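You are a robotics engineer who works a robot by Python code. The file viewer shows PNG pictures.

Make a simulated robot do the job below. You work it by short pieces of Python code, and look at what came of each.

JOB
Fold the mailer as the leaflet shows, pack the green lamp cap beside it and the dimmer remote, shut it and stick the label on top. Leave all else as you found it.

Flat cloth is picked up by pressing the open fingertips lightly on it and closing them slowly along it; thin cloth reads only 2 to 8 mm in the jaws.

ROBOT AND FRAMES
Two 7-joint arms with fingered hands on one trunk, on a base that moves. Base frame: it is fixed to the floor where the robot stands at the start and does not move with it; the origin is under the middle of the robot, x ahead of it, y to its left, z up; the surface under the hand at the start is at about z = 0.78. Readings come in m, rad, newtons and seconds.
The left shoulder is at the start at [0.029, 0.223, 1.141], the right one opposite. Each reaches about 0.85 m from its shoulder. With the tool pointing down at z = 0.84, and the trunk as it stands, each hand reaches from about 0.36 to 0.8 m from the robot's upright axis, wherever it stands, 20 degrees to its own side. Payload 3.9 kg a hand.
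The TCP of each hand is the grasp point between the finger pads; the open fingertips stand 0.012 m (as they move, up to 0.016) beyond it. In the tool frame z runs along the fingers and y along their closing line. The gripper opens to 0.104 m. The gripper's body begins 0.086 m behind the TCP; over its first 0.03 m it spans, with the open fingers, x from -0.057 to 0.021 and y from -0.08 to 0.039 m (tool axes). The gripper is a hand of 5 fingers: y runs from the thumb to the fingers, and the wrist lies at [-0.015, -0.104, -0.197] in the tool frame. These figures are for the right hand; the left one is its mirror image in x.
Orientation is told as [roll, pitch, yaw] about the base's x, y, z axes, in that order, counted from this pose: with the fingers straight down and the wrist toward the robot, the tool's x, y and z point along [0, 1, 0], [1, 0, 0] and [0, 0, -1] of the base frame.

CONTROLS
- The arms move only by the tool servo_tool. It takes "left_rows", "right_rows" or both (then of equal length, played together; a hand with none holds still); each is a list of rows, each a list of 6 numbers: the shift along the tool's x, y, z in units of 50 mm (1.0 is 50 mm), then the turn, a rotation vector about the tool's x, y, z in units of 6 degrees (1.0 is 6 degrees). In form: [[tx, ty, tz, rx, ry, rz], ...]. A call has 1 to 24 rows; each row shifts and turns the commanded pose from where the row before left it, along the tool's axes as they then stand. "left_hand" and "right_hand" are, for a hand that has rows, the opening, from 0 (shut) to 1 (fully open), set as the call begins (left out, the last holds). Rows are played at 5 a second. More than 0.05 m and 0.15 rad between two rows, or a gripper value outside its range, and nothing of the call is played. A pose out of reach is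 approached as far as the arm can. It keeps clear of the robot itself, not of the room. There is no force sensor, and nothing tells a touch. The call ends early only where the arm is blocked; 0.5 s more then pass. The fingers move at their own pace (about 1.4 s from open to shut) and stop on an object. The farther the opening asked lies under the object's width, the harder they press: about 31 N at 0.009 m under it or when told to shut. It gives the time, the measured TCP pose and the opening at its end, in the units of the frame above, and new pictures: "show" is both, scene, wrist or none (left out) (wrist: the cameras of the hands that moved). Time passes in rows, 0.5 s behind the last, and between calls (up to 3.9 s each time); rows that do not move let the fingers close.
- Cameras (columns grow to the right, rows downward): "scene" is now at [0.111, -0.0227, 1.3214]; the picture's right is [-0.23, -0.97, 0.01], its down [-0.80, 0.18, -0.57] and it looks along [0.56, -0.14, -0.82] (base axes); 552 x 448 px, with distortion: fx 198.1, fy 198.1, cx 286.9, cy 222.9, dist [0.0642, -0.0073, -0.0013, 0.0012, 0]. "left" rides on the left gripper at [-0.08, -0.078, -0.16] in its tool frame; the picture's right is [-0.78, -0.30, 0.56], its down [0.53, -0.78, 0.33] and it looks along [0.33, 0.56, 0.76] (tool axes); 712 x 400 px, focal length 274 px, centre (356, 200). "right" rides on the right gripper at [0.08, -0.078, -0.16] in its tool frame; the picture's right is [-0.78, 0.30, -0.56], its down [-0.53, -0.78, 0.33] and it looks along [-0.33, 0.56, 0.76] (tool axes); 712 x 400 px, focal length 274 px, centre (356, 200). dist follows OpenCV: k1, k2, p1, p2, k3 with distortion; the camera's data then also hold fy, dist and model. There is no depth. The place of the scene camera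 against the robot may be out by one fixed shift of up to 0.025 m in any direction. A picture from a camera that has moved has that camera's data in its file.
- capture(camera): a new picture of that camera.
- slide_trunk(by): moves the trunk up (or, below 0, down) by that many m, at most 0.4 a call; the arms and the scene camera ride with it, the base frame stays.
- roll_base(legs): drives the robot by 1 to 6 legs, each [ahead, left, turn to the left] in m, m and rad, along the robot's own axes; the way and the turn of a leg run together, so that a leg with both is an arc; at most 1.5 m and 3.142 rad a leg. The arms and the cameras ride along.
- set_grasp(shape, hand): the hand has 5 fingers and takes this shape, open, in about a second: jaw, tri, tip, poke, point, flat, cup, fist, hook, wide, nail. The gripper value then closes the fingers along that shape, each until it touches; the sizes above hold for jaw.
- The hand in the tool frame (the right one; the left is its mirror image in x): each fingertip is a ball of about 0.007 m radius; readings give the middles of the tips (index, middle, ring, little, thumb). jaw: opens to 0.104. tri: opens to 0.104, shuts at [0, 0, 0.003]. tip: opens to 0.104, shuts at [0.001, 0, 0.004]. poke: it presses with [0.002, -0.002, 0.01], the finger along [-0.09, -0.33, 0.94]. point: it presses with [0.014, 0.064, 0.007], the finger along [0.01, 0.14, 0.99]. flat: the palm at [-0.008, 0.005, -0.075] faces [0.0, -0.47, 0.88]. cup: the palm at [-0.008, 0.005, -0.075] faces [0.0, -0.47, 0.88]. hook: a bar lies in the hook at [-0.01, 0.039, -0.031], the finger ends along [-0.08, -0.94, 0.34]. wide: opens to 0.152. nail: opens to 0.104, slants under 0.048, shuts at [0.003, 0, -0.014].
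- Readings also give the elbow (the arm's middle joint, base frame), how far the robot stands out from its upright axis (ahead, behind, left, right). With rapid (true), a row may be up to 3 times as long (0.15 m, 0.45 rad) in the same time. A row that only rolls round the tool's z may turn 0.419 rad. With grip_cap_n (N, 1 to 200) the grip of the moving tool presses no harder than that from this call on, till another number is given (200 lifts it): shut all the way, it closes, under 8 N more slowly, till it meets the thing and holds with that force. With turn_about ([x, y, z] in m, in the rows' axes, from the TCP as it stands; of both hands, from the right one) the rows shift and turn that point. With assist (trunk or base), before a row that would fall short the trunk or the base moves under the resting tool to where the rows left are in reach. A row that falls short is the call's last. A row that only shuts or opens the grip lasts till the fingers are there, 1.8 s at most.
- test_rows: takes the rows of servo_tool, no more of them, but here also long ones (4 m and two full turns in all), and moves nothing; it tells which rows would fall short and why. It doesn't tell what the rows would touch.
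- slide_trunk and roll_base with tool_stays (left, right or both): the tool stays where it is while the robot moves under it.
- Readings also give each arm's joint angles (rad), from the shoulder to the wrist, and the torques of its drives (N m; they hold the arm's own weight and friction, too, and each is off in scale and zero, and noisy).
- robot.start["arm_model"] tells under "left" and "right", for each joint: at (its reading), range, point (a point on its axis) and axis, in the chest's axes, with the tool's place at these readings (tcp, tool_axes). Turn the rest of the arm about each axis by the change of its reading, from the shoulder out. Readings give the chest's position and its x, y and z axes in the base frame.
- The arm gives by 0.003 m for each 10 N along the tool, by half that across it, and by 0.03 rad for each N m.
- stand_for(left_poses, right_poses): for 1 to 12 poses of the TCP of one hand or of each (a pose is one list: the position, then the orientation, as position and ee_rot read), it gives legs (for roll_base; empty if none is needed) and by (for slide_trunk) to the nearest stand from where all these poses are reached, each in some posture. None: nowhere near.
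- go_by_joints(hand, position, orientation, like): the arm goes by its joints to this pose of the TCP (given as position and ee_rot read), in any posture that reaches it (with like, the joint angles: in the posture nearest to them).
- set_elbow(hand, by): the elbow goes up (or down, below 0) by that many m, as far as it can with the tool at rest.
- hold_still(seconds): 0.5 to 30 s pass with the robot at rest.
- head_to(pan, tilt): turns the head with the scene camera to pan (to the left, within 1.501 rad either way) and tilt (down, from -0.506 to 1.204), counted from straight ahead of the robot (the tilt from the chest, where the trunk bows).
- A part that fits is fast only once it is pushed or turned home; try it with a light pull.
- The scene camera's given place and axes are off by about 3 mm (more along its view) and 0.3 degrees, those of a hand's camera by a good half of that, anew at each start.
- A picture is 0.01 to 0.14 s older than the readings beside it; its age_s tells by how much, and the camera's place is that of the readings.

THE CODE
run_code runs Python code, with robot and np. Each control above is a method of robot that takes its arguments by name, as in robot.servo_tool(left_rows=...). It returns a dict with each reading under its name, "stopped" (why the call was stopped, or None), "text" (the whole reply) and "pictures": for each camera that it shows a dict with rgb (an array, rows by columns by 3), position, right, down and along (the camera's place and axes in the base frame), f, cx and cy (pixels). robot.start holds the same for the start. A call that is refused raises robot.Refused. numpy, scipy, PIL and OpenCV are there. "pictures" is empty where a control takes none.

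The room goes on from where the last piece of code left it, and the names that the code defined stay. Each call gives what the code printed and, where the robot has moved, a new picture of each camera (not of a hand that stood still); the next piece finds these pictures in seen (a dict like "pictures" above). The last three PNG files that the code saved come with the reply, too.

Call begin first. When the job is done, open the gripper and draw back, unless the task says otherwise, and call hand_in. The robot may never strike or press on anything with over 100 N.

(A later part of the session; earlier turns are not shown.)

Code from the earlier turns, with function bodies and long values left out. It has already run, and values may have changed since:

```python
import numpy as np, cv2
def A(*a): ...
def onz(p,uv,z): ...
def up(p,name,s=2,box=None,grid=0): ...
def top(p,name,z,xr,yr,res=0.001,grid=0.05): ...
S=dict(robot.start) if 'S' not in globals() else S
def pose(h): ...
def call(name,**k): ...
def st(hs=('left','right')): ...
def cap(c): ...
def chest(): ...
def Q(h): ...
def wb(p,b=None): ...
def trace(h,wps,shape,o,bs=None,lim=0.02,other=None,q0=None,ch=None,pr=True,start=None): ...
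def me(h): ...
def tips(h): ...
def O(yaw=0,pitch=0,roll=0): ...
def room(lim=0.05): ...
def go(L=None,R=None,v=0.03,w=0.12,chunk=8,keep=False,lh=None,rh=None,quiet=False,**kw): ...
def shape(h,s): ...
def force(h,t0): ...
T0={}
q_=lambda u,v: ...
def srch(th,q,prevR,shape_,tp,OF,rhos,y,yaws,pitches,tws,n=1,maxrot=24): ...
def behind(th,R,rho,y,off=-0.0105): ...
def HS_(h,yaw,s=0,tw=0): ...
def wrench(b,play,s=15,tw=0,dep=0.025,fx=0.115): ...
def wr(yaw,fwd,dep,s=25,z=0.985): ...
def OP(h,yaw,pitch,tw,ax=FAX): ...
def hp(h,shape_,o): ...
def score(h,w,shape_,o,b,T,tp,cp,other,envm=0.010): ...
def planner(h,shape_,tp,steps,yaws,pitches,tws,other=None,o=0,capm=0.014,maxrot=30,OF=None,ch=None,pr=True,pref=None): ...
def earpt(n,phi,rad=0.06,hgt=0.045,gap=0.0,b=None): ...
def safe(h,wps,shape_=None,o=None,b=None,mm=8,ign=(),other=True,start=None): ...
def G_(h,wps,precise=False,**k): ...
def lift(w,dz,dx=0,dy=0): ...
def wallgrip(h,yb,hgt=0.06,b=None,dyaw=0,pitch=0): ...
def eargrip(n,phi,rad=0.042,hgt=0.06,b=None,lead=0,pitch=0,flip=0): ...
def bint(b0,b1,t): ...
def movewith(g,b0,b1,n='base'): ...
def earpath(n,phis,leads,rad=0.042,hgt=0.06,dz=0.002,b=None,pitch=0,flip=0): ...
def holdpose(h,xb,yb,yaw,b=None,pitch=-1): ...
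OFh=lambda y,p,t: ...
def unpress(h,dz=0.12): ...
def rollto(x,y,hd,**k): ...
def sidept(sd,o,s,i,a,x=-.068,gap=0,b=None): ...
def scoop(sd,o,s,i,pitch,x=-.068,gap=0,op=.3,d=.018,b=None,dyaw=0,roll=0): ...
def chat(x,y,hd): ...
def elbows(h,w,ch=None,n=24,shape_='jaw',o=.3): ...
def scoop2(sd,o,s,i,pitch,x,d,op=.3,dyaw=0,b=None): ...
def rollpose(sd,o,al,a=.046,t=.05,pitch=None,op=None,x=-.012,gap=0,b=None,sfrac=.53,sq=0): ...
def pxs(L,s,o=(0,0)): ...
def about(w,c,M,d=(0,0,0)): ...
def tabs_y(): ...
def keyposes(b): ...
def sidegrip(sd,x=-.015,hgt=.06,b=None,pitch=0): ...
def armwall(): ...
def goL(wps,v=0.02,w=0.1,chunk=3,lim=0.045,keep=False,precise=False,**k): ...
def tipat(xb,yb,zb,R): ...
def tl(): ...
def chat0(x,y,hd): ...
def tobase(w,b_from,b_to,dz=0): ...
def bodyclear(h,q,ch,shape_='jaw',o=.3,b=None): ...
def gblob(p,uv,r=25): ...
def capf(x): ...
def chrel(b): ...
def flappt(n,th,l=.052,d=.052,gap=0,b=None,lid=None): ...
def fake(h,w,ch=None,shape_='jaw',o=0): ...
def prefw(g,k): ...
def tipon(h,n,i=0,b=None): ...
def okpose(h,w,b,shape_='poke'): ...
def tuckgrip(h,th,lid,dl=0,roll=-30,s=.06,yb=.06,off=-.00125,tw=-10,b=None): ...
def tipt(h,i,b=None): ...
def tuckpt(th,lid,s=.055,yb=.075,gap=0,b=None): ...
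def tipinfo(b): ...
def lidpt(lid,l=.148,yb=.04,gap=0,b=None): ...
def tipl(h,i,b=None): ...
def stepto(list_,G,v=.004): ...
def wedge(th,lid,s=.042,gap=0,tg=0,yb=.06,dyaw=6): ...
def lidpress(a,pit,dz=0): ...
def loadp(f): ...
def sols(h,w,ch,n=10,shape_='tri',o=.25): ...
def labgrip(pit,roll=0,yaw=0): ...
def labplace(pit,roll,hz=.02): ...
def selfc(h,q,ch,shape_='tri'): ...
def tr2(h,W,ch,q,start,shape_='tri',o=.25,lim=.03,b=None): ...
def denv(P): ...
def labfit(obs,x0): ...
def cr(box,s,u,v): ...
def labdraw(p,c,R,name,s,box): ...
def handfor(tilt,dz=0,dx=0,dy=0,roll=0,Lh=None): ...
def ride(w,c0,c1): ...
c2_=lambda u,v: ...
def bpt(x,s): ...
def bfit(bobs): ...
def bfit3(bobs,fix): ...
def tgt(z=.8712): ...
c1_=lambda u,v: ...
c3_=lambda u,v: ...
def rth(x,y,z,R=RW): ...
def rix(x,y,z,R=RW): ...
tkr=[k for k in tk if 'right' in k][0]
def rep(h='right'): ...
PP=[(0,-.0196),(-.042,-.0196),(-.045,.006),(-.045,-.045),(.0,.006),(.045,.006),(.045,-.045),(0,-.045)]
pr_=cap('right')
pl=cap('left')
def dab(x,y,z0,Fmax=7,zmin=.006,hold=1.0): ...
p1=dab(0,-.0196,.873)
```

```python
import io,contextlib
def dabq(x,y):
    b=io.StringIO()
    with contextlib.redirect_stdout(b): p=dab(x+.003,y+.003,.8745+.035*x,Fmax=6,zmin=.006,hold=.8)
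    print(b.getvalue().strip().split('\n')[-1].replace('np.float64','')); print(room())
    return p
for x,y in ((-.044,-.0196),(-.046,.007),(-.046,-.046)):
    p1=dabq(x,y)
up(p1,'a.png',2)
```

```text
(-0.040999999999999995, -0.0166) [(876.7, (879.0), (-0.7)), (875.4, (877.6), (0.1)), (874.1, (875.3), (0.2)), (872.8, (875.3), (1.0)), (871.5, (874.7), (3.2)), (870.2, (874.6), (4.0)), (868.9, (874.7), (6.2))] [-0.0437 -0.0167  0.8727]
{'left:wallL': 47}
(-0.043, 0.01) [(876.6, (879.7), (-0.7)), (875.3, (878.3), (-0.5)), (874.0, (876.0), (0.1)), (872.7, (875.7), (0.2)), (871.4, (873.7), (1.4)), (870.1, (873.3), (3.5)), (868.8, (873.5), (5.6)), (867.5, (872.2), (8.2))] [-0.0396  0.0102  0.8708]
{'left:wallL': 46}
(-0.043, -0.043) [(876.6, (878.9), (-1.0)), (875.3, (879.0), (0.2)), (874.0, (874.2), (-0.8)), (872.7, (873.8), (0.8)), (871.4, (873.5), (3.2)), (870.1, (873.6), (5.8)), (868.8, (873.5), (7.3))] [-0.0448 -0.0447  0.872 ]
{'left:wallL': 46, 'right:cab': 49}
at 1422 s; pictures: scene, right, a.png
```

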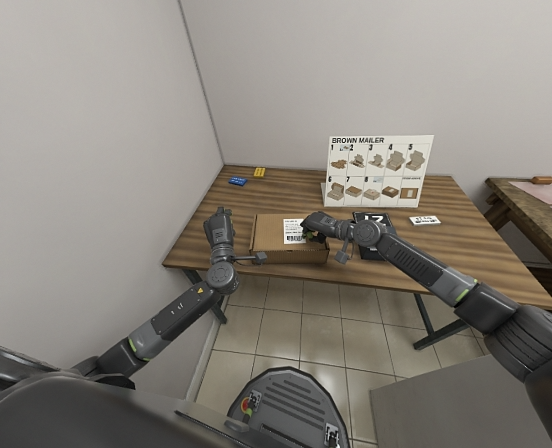

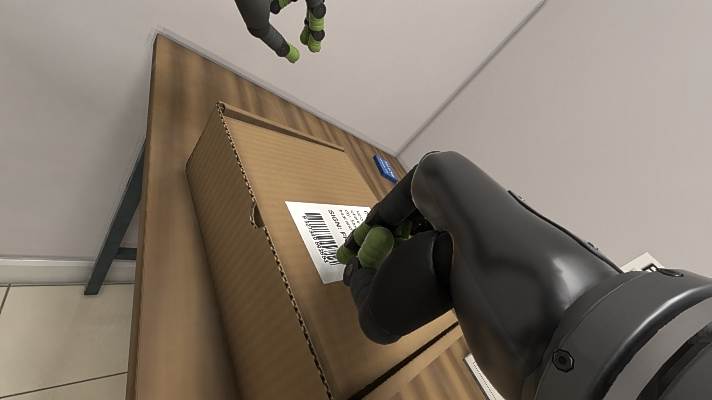

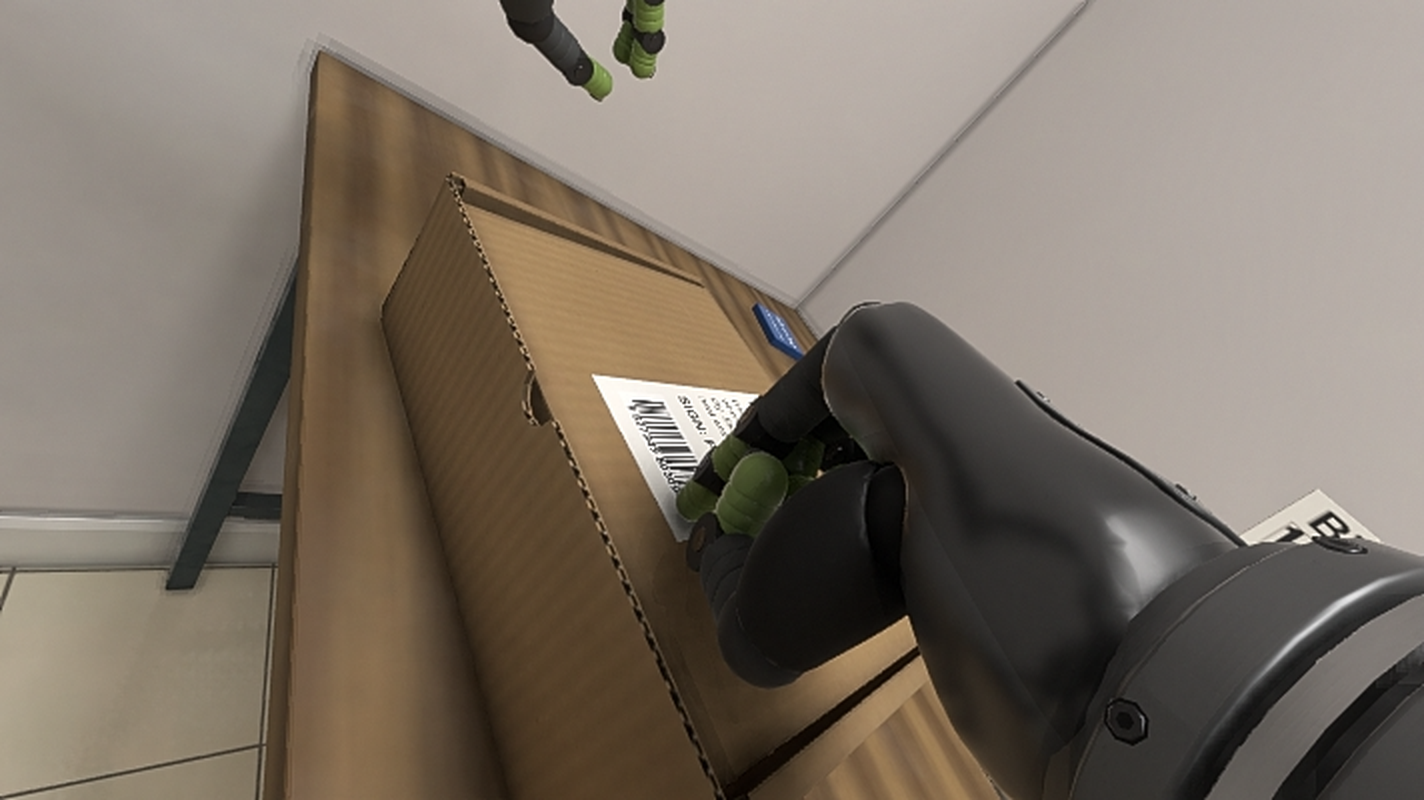

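```python
for x,y in ((0,-.046),(.044,-.046),(.044,.006),(0,.006)):
    p1=dabq(x,y)
up(p1,'a.png',2)
```

```text
(0.003, -0.043) [(878.2, (880.7), (0.7)), (876.9, (878.8), (0.4)), (875.6, (878.0), (0.2)), (874.3, (875.0), (2.1)), (873.0, (874.9), (4.3)), (871.7, (874.6), (5.5)), (870.4, (875.2), (7.3))] [-0.0014 -0.0433  0.874 ]
{'left:wallL': 46}
(0.047, -0.043) [(879.7, (881.5), (0.6)), (878.4, (880.6), (1.3)), (877.1, (877.5), (1.4)), (875.8, (877.2), (2.4)), (874.5, (876.8), (4.9)), (873.2, (877.5), (5.4)), (871.9, (877.6), (8.5))] [ 0.0456 -0.0439  0.8746]
{'left:wallL': 44}
(0.047, 0.009000000000000001) [(879.7, (882.4), (-0.1)), (878.4, (879.7), (0.3)), (877.1, (879.5), (0.5)), (875.8, (877.2), (1.3)), (874.5, (878.0), (2.4)), (873.2, (877.5), (4.8)), (871.9, (877.4), (7.6))] [0.0464 0.0069 0.8747]
{'left:wallL': 45}
(0.003, 0.009000000000000001) [(878.2, (878.8), (-0.1)), (876.9, (878.1), (0.7)), (875.6, (877.1), (0.2)), (874.3, (876.2), (2.4)), (873.0, (876.1), (4.9)), (871.7, (876.0), (6.8))] [0.0022 0.0064 0.8738]
{'left:wallL': 45}
at 1457 s; pictures: scene, right, a.png
```

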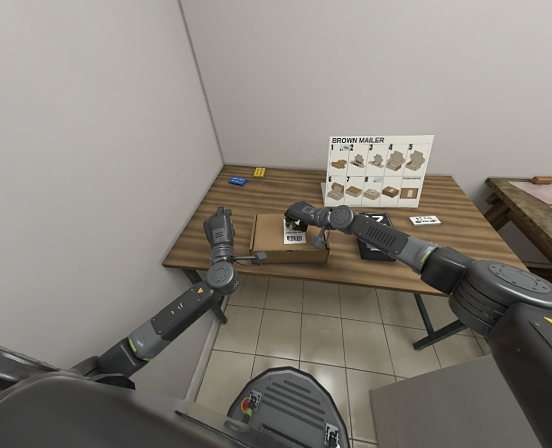

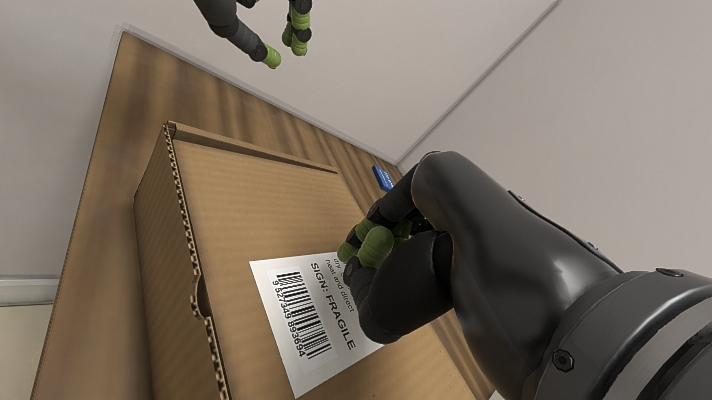

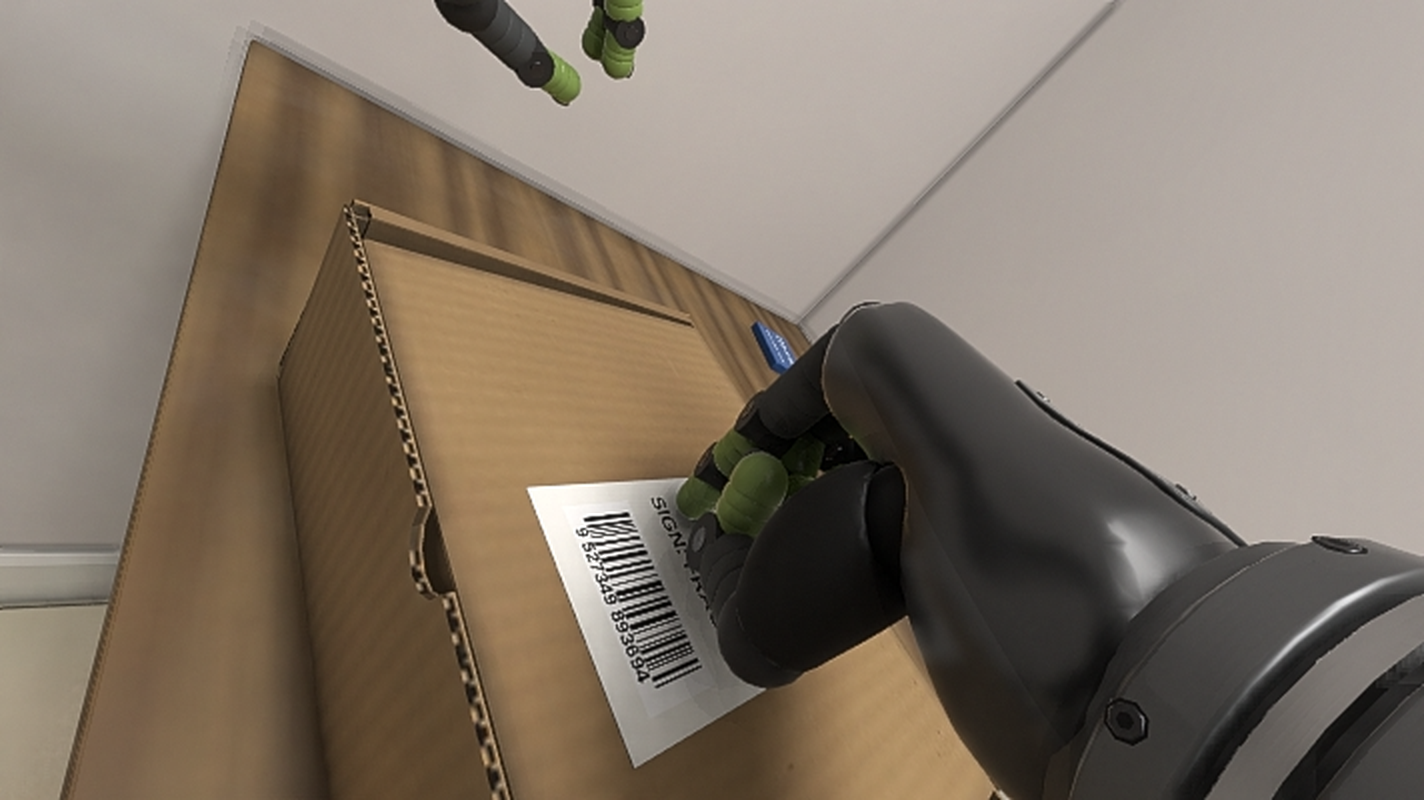

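```python
b=io.StringIO()
with contextlib.redirect_stdout(b): p=dab(.003,-.0166,.8745,Fmax=12,zmin=.009,hold=2)
print(b.getvalue().strip().split('\n')[-1].replace('np.float64',''))
go(R=[rix(.0,-.01,.884)],v=0.005,quiet=True); go(R=[rix(.0,-.01,.880)],v=0.003,quiet=True)
pA=cap('right'); T0['right']=np.array(S[tkr])
go(R=[rix(.0,-.01,.8725)],v=0.002,keep=True,quiet=True); rep()
go(R=[rix(.0,-.026,.8725)],v=0.002,keep=True,quiet=True); rep()
go(R=[rix(.0,-.026,.884)],v=0.004,keep=True,quiet=True)
go(R=[rix(.0,-.01,.884)],v=0.005,quiet=True); go(R=[rix(.0,-.01,.880)],v=0.003,quiet=True)
pB=cap('right')
labdraw(pA,*tgt(.866),'a.png',3,(120,70,420,400)); labdraw(pB,*tgt(.866),'b.png',3,(120,70,420,400))
```

```text
(0.003, -0.0166) [(878.2, (878.3), (-0.2)), (876.9, (877.4), (0.0)), (875.6, (876.6), (0.5)), (874.3, (875.1), (2.9)), (873.0, (875.4), (3.8)), (871.7, (875.2), (4.5)), (870.4, (875.2), (6.1)), (869.1, (875.0), (8.1)), (867.8, (874.2), (10.1)), (866.5, (874.1), (11.9)), (865.2, (874.1), (12.2))] [ 0.0031 -0.019   0.8716]
   tip [-0.0008 -0.0123  0.8725] in tool [2.5 0.7 3.8] F [-0.2 -0.2  1.3]
   tip [-0.0023 -0.0292  0.8725] in tool [ 1.8 -1.3  2.9] F [1.4 2.4 1.9]
at 1479 s; pictures: scene, right, a.png, b.png
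```

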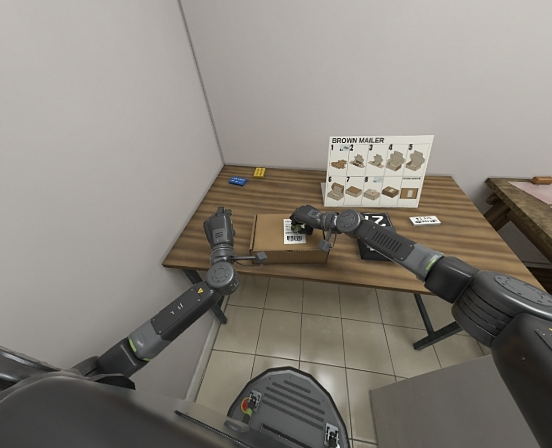

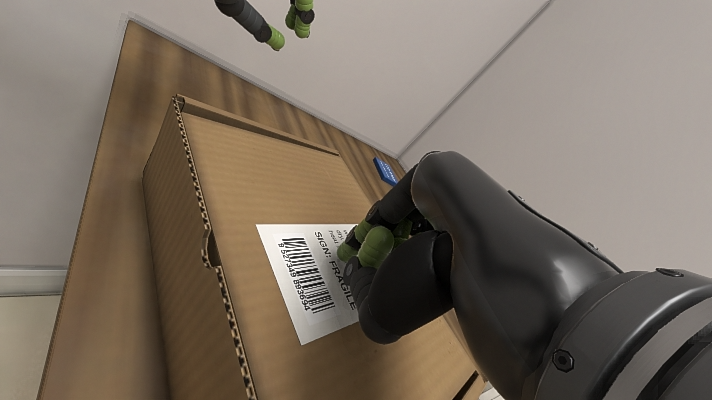

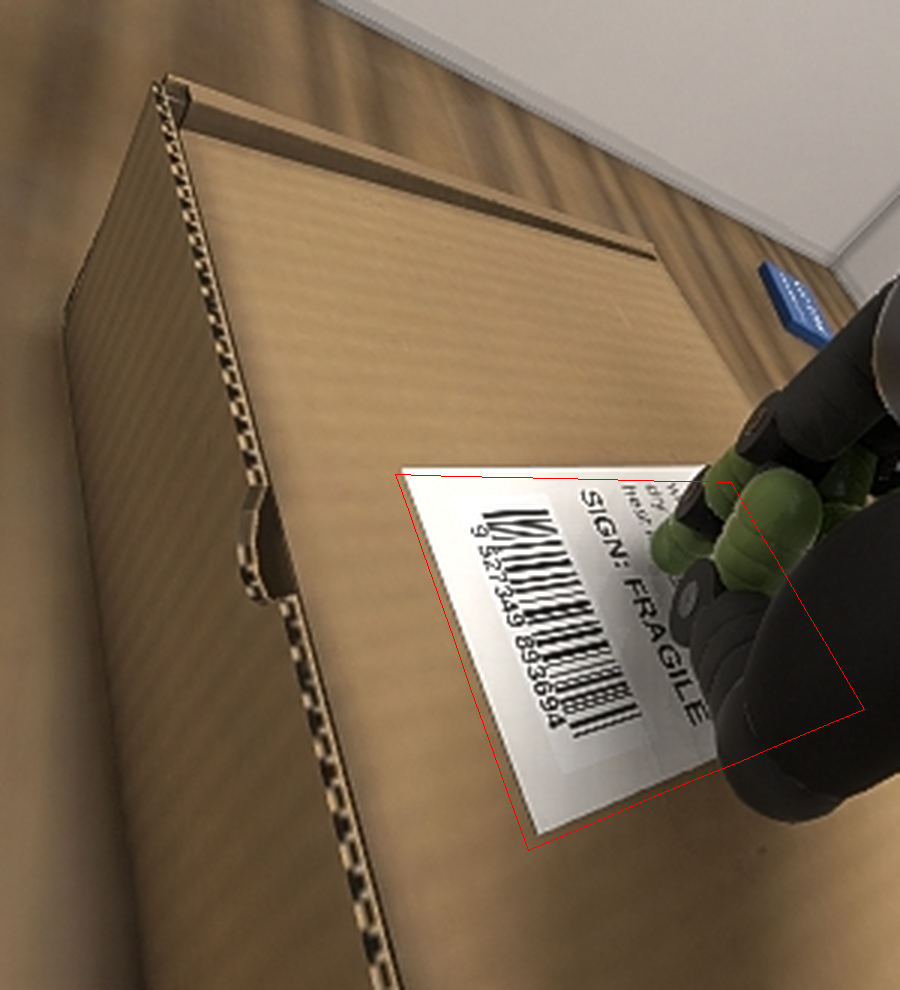

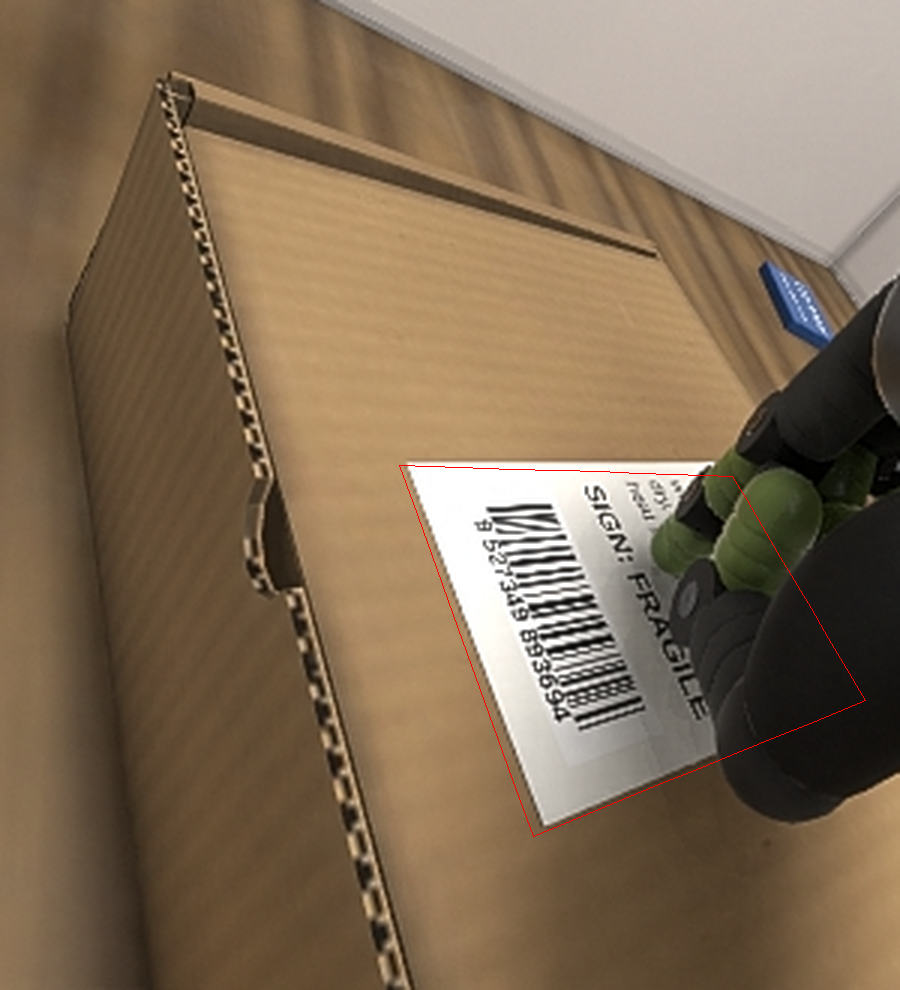

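```python
W=[rix(0,-.02,.92),(A(.30,-.10,1.02),O(50,15))]
print(trace('right',W,'poke',1.0,other=me('left'),lim=.06))
go(R=W,v=0.025)
pr_=cap('right')
top(pr_,'a.png',.867,(.09,.31),(-.13,.18),res=.0003,grid=.02)
up(pr_,'b.png',2)
```

```text
0 [0.202 0.    0.922] e 0.000 m 0.62 [ 1.2  0.2 -1.5  1.2  2.1 -0.4 -0.9] {'F:thumb': 58, 'lid:fing': 15, 'lid:curl': 41, 'lid:thumb': 27, 'tuck:thumb': 54}
1 [ 0.3  -0.1   1.02] e 0.000 m 0.47 [ 1.5  0.1 -1.5  0.6  2.1 -0.8 -0.9] {'lid:fing': 52}
[ 1.5161  0.0675 -1.5155  0.5682  2.134  -0.8352 -0.861 ]
right at [ 0.3011 -0.1001  1.0213] err [ 1.1 -0.1  1.3] [-0.4 -0.1 -0.1] w 0.0 elb [-0.08 -0.29  1.2 ] {'left:wallL': 46}
at 1481 s; pictures: scene, right, a.png, b.png
```

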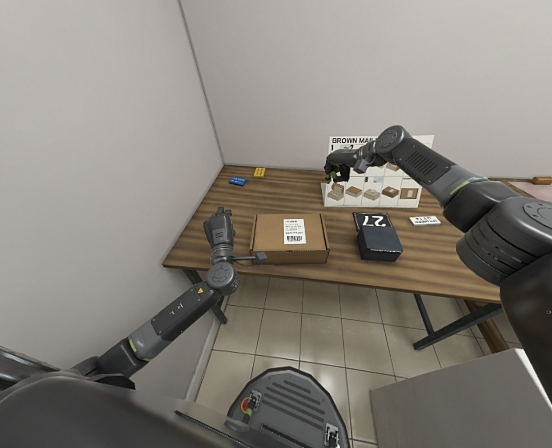

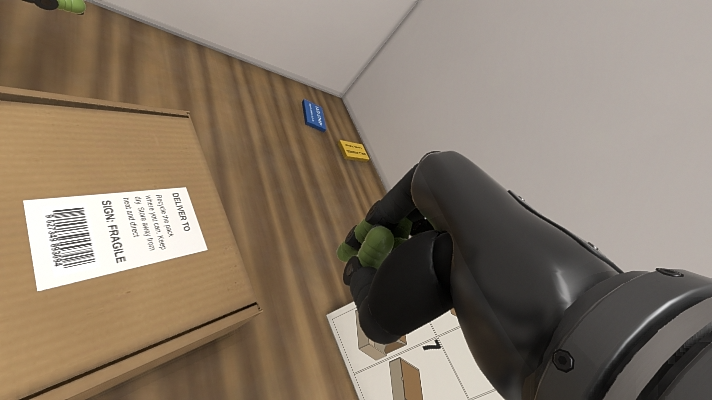

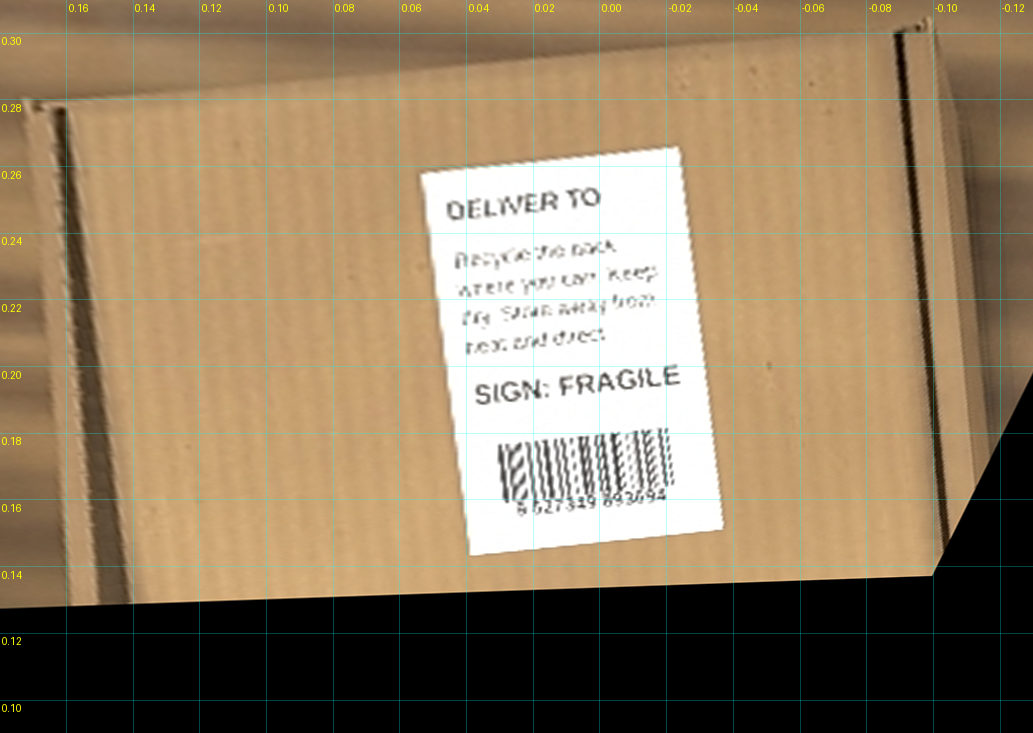

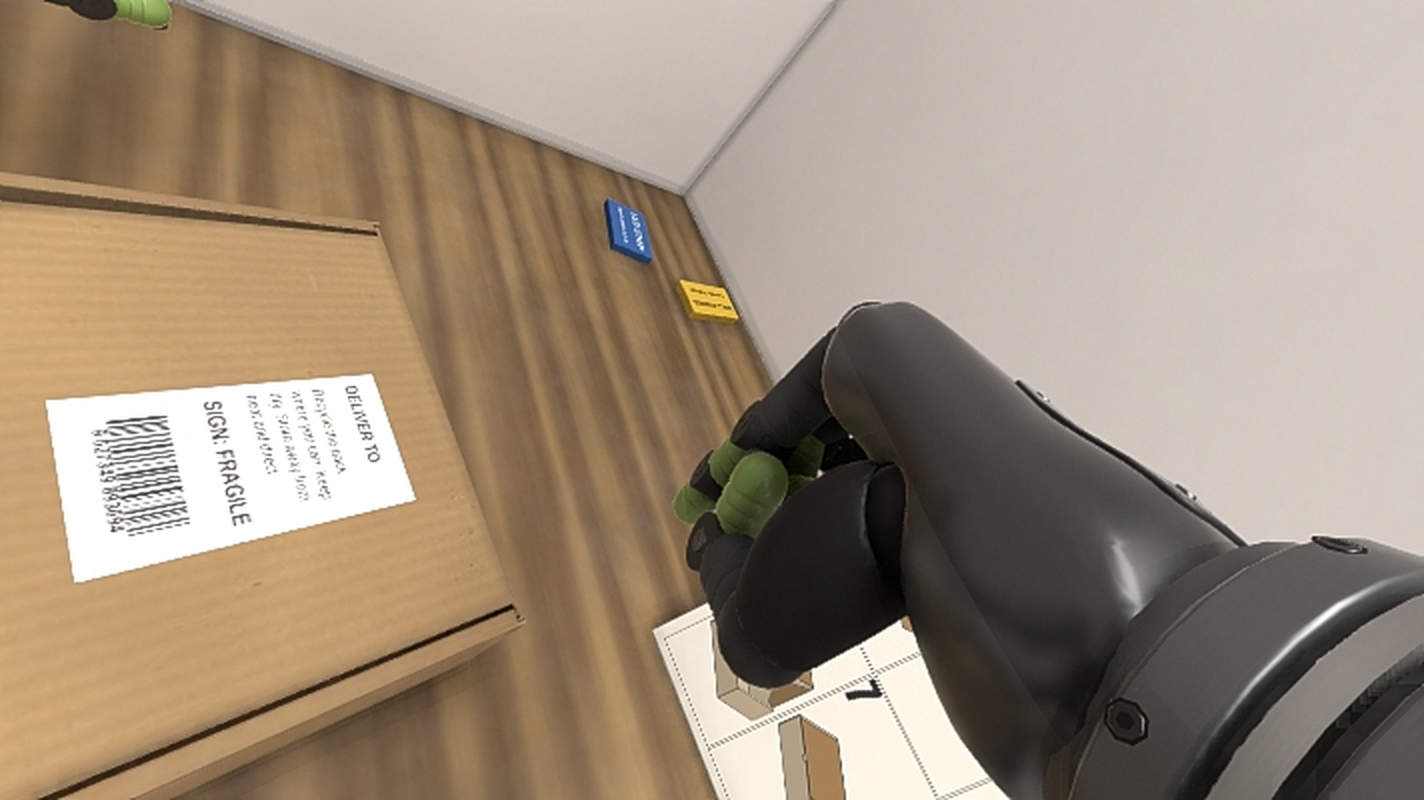

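```python
W=[(A(.24,-.20,1.03),O(45,25))]
print(trace('right',W,'jaw',1.0,other=me('left'),lim=.06))
go(R=W,v=0.03)
gp,gR=pose('left')
goL([(gp+A(0,-.01,.03),O(32,60,-12))],v=0.015,chunk=3)
shape('right','jaw'); shape('left','jaw')
print(room())
rollto(-.49,-.02,-.21)
st(); print(room())
call('head_to',pan=0.15,tilt=0.7)
ps=cap('scene'); up(ps,'a.png',4,box=(150,120,480,310))
p0=robot.start['pictures']['scene']; up(p0,'b.png',2)
```

```text
0 [ 0.24 -0.2   1.03] e 0.000 m 0.58 [ 1.4  0.6 -1.5  1.2  2.1 -0.6 -0.8] {}
[ 1.4364  0.578  -1.4736  1.2033  2.0984 -0.5888 -0.7517]
right at [ 0.2388 -0.2038  1.0336] err [-1.2 -3.8  3.6] [0.3 0.1 0. ] w 0.0 elb [-0.16 -0.44  1.19] {'left:wallL': 46}
left at [0.1801 0.2198 0.9689] err [ 0.9  3.  -1.9] elb [-0.25  0.35  0.92] wall 67 {}
{}
[] [-0.4926, -0.0197, -0.209]
left p [0.0519 0.2006 0.9691] rpy [-12.1 -60.2  32.8] w 0.0991 jaw q [ 0.    0.46 -0.38  2.03 -1.17 -1.13  1.47] elb [-0.388  0.328  0.918]
right p [ 0.116  -0.2208  1.0326] rpy [  0.3 -25.1  45.8] w 0.0957 jaw q [ 1.47  0.59 -1.51  1.21  2.14 -0.58 -0.76] elb [-0.284 -0.46   1.182]
t 1488.3 base [-0.4926, -0.0197, -0.209] chest [-0.5141, -0.0173, 1.2165]
{}
at 1490 s; pictures: scene, right, left, a.png, b.png
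```

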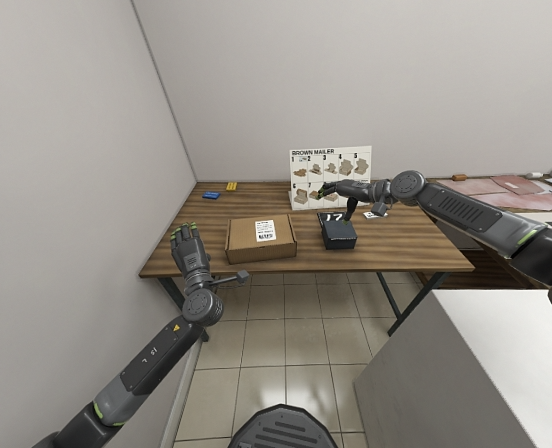

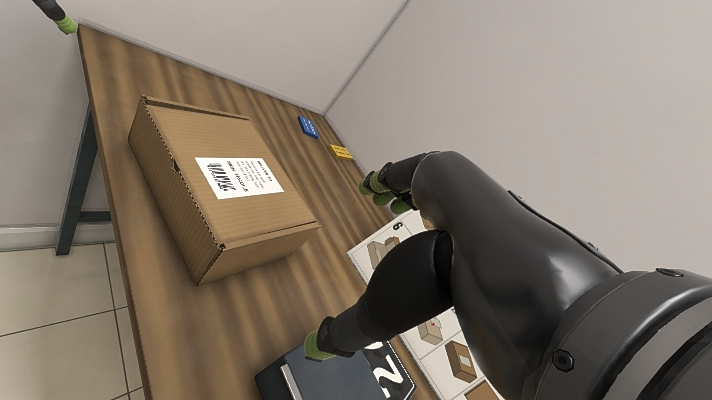

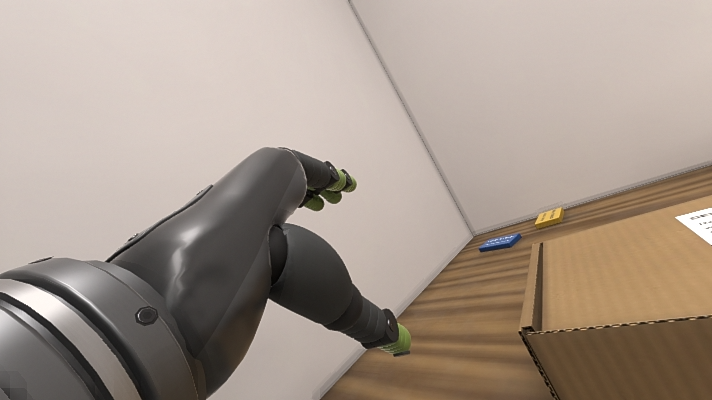

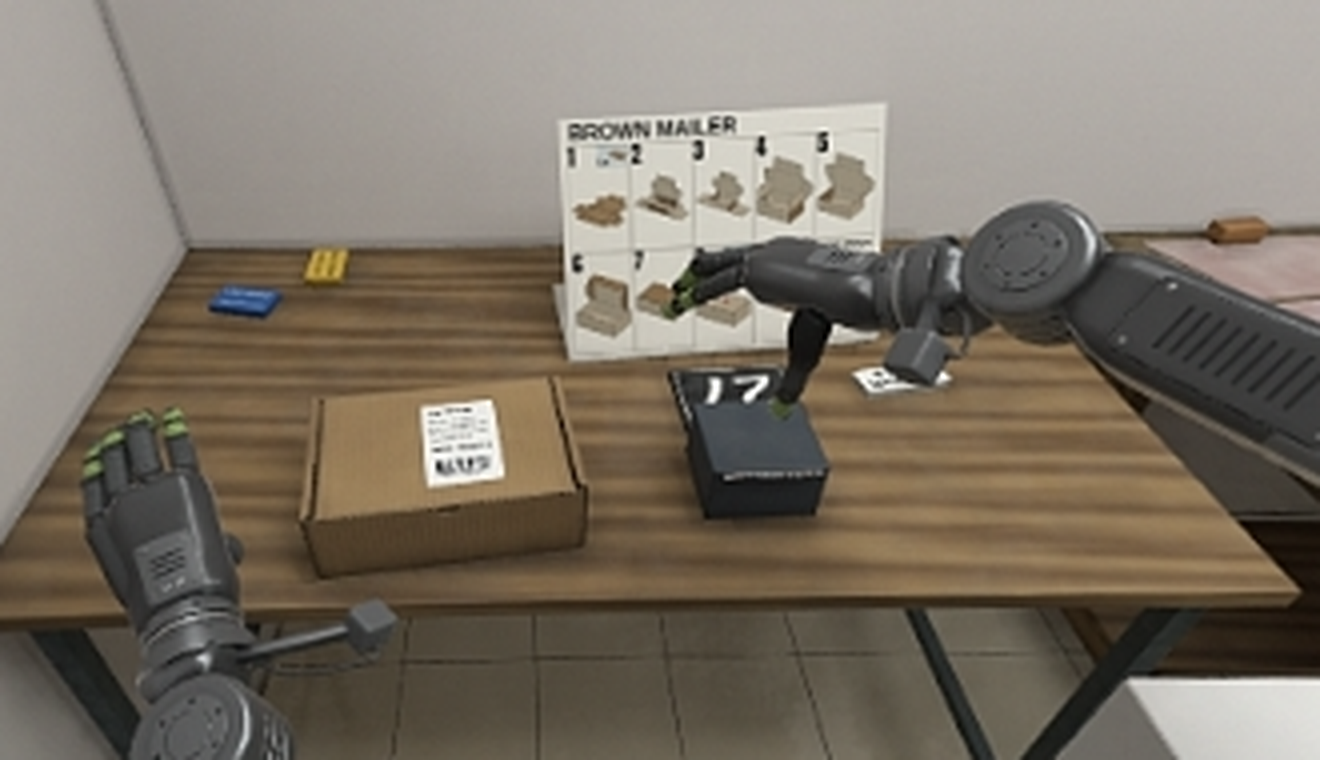

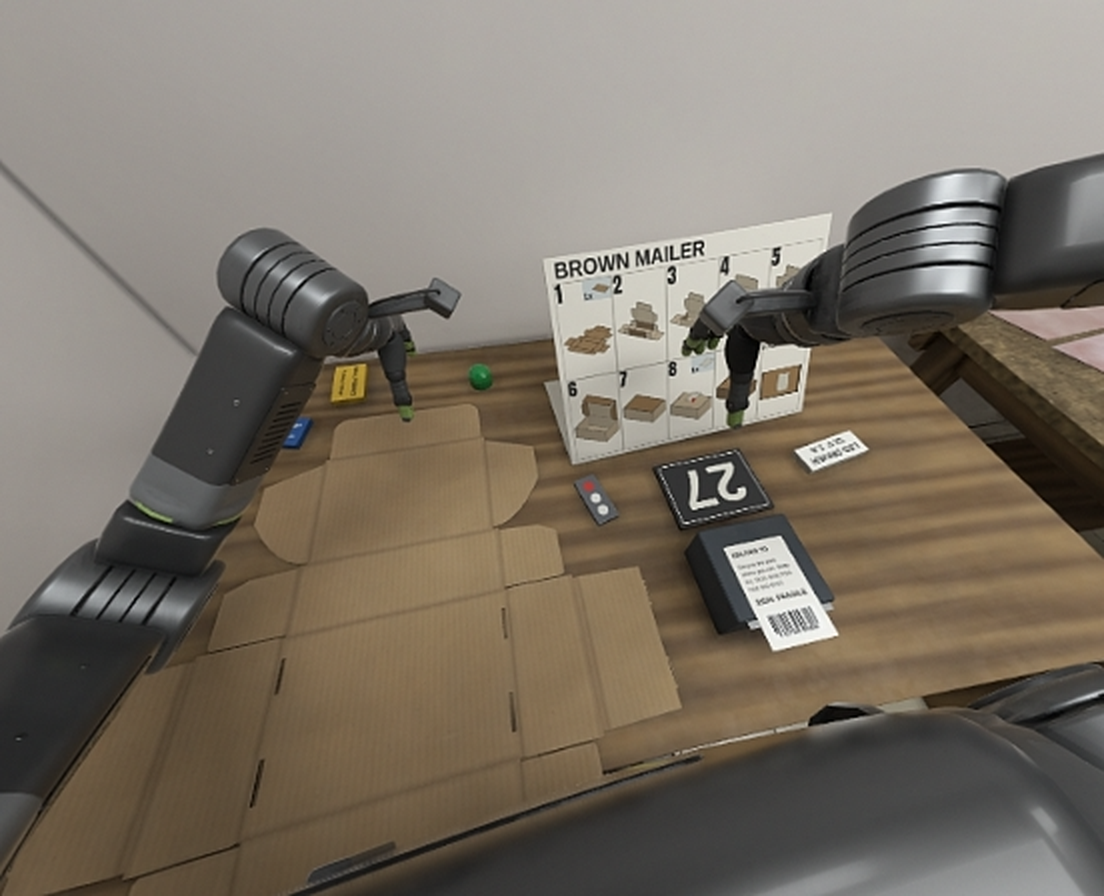

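```python
call('hold_still',seconds=10)
ps=cap('scene'); pr_=cap('right')
cs=lambda u,v:cr((150,120),4,u,v); c0_=lambda u,v:cr((0,0),2,u,v)
for n,a,b,z in (('blue',(245,299),(290,432),.79),('yellow',(326,264),(349,382),.79),('leaflet BL',(568,360),(573,462),.781),('plate far L',(668,373),(653,467),.79),('driver L',(853,374),(794,453),.79),('dispenser top far L',(692,405),(695,531),.855)):
    print(n,np.ravel(onz(ps,cs(*a),z)).round(3),np.ravel(onz(p0,c0_(*b),z)).round(3))
up(pr_,'a.png',4,box=(110,80,340,300))
```

```text
blue [0.608 0.349 0.79 ] [0.601 0.325 0.79 ]
yellow [0.7   0.249 0.79 ] [0.699 0.245 0.79 ]
leaflet BL [ 0.447 -0.102  0.781] [ 0.449 -0.109  0.781]
plate far L [ 0.4   -0.227  0.79 ] [ 0.406 -0.228  0.79 ]
driver L [ 0.382 -0.458  0.79 ] [ 0.382 -0.457  0.79 ]
dispenser top far L [ 0.26  -0.222  0.855] [ 0.269 -0.222  0.855]
at 1502 s; pictures: scene, a.png
```

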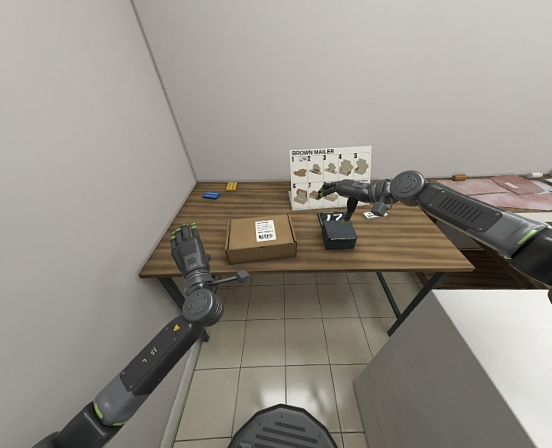

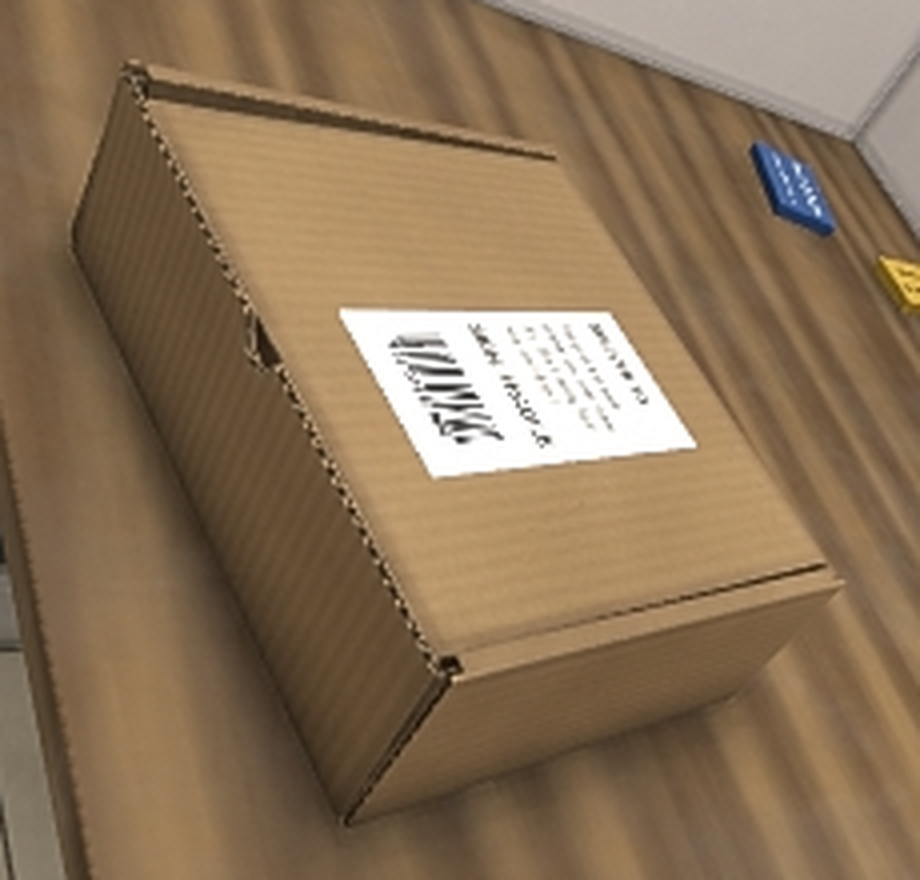

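Request:
hand_in()

```text
Handed in.
```

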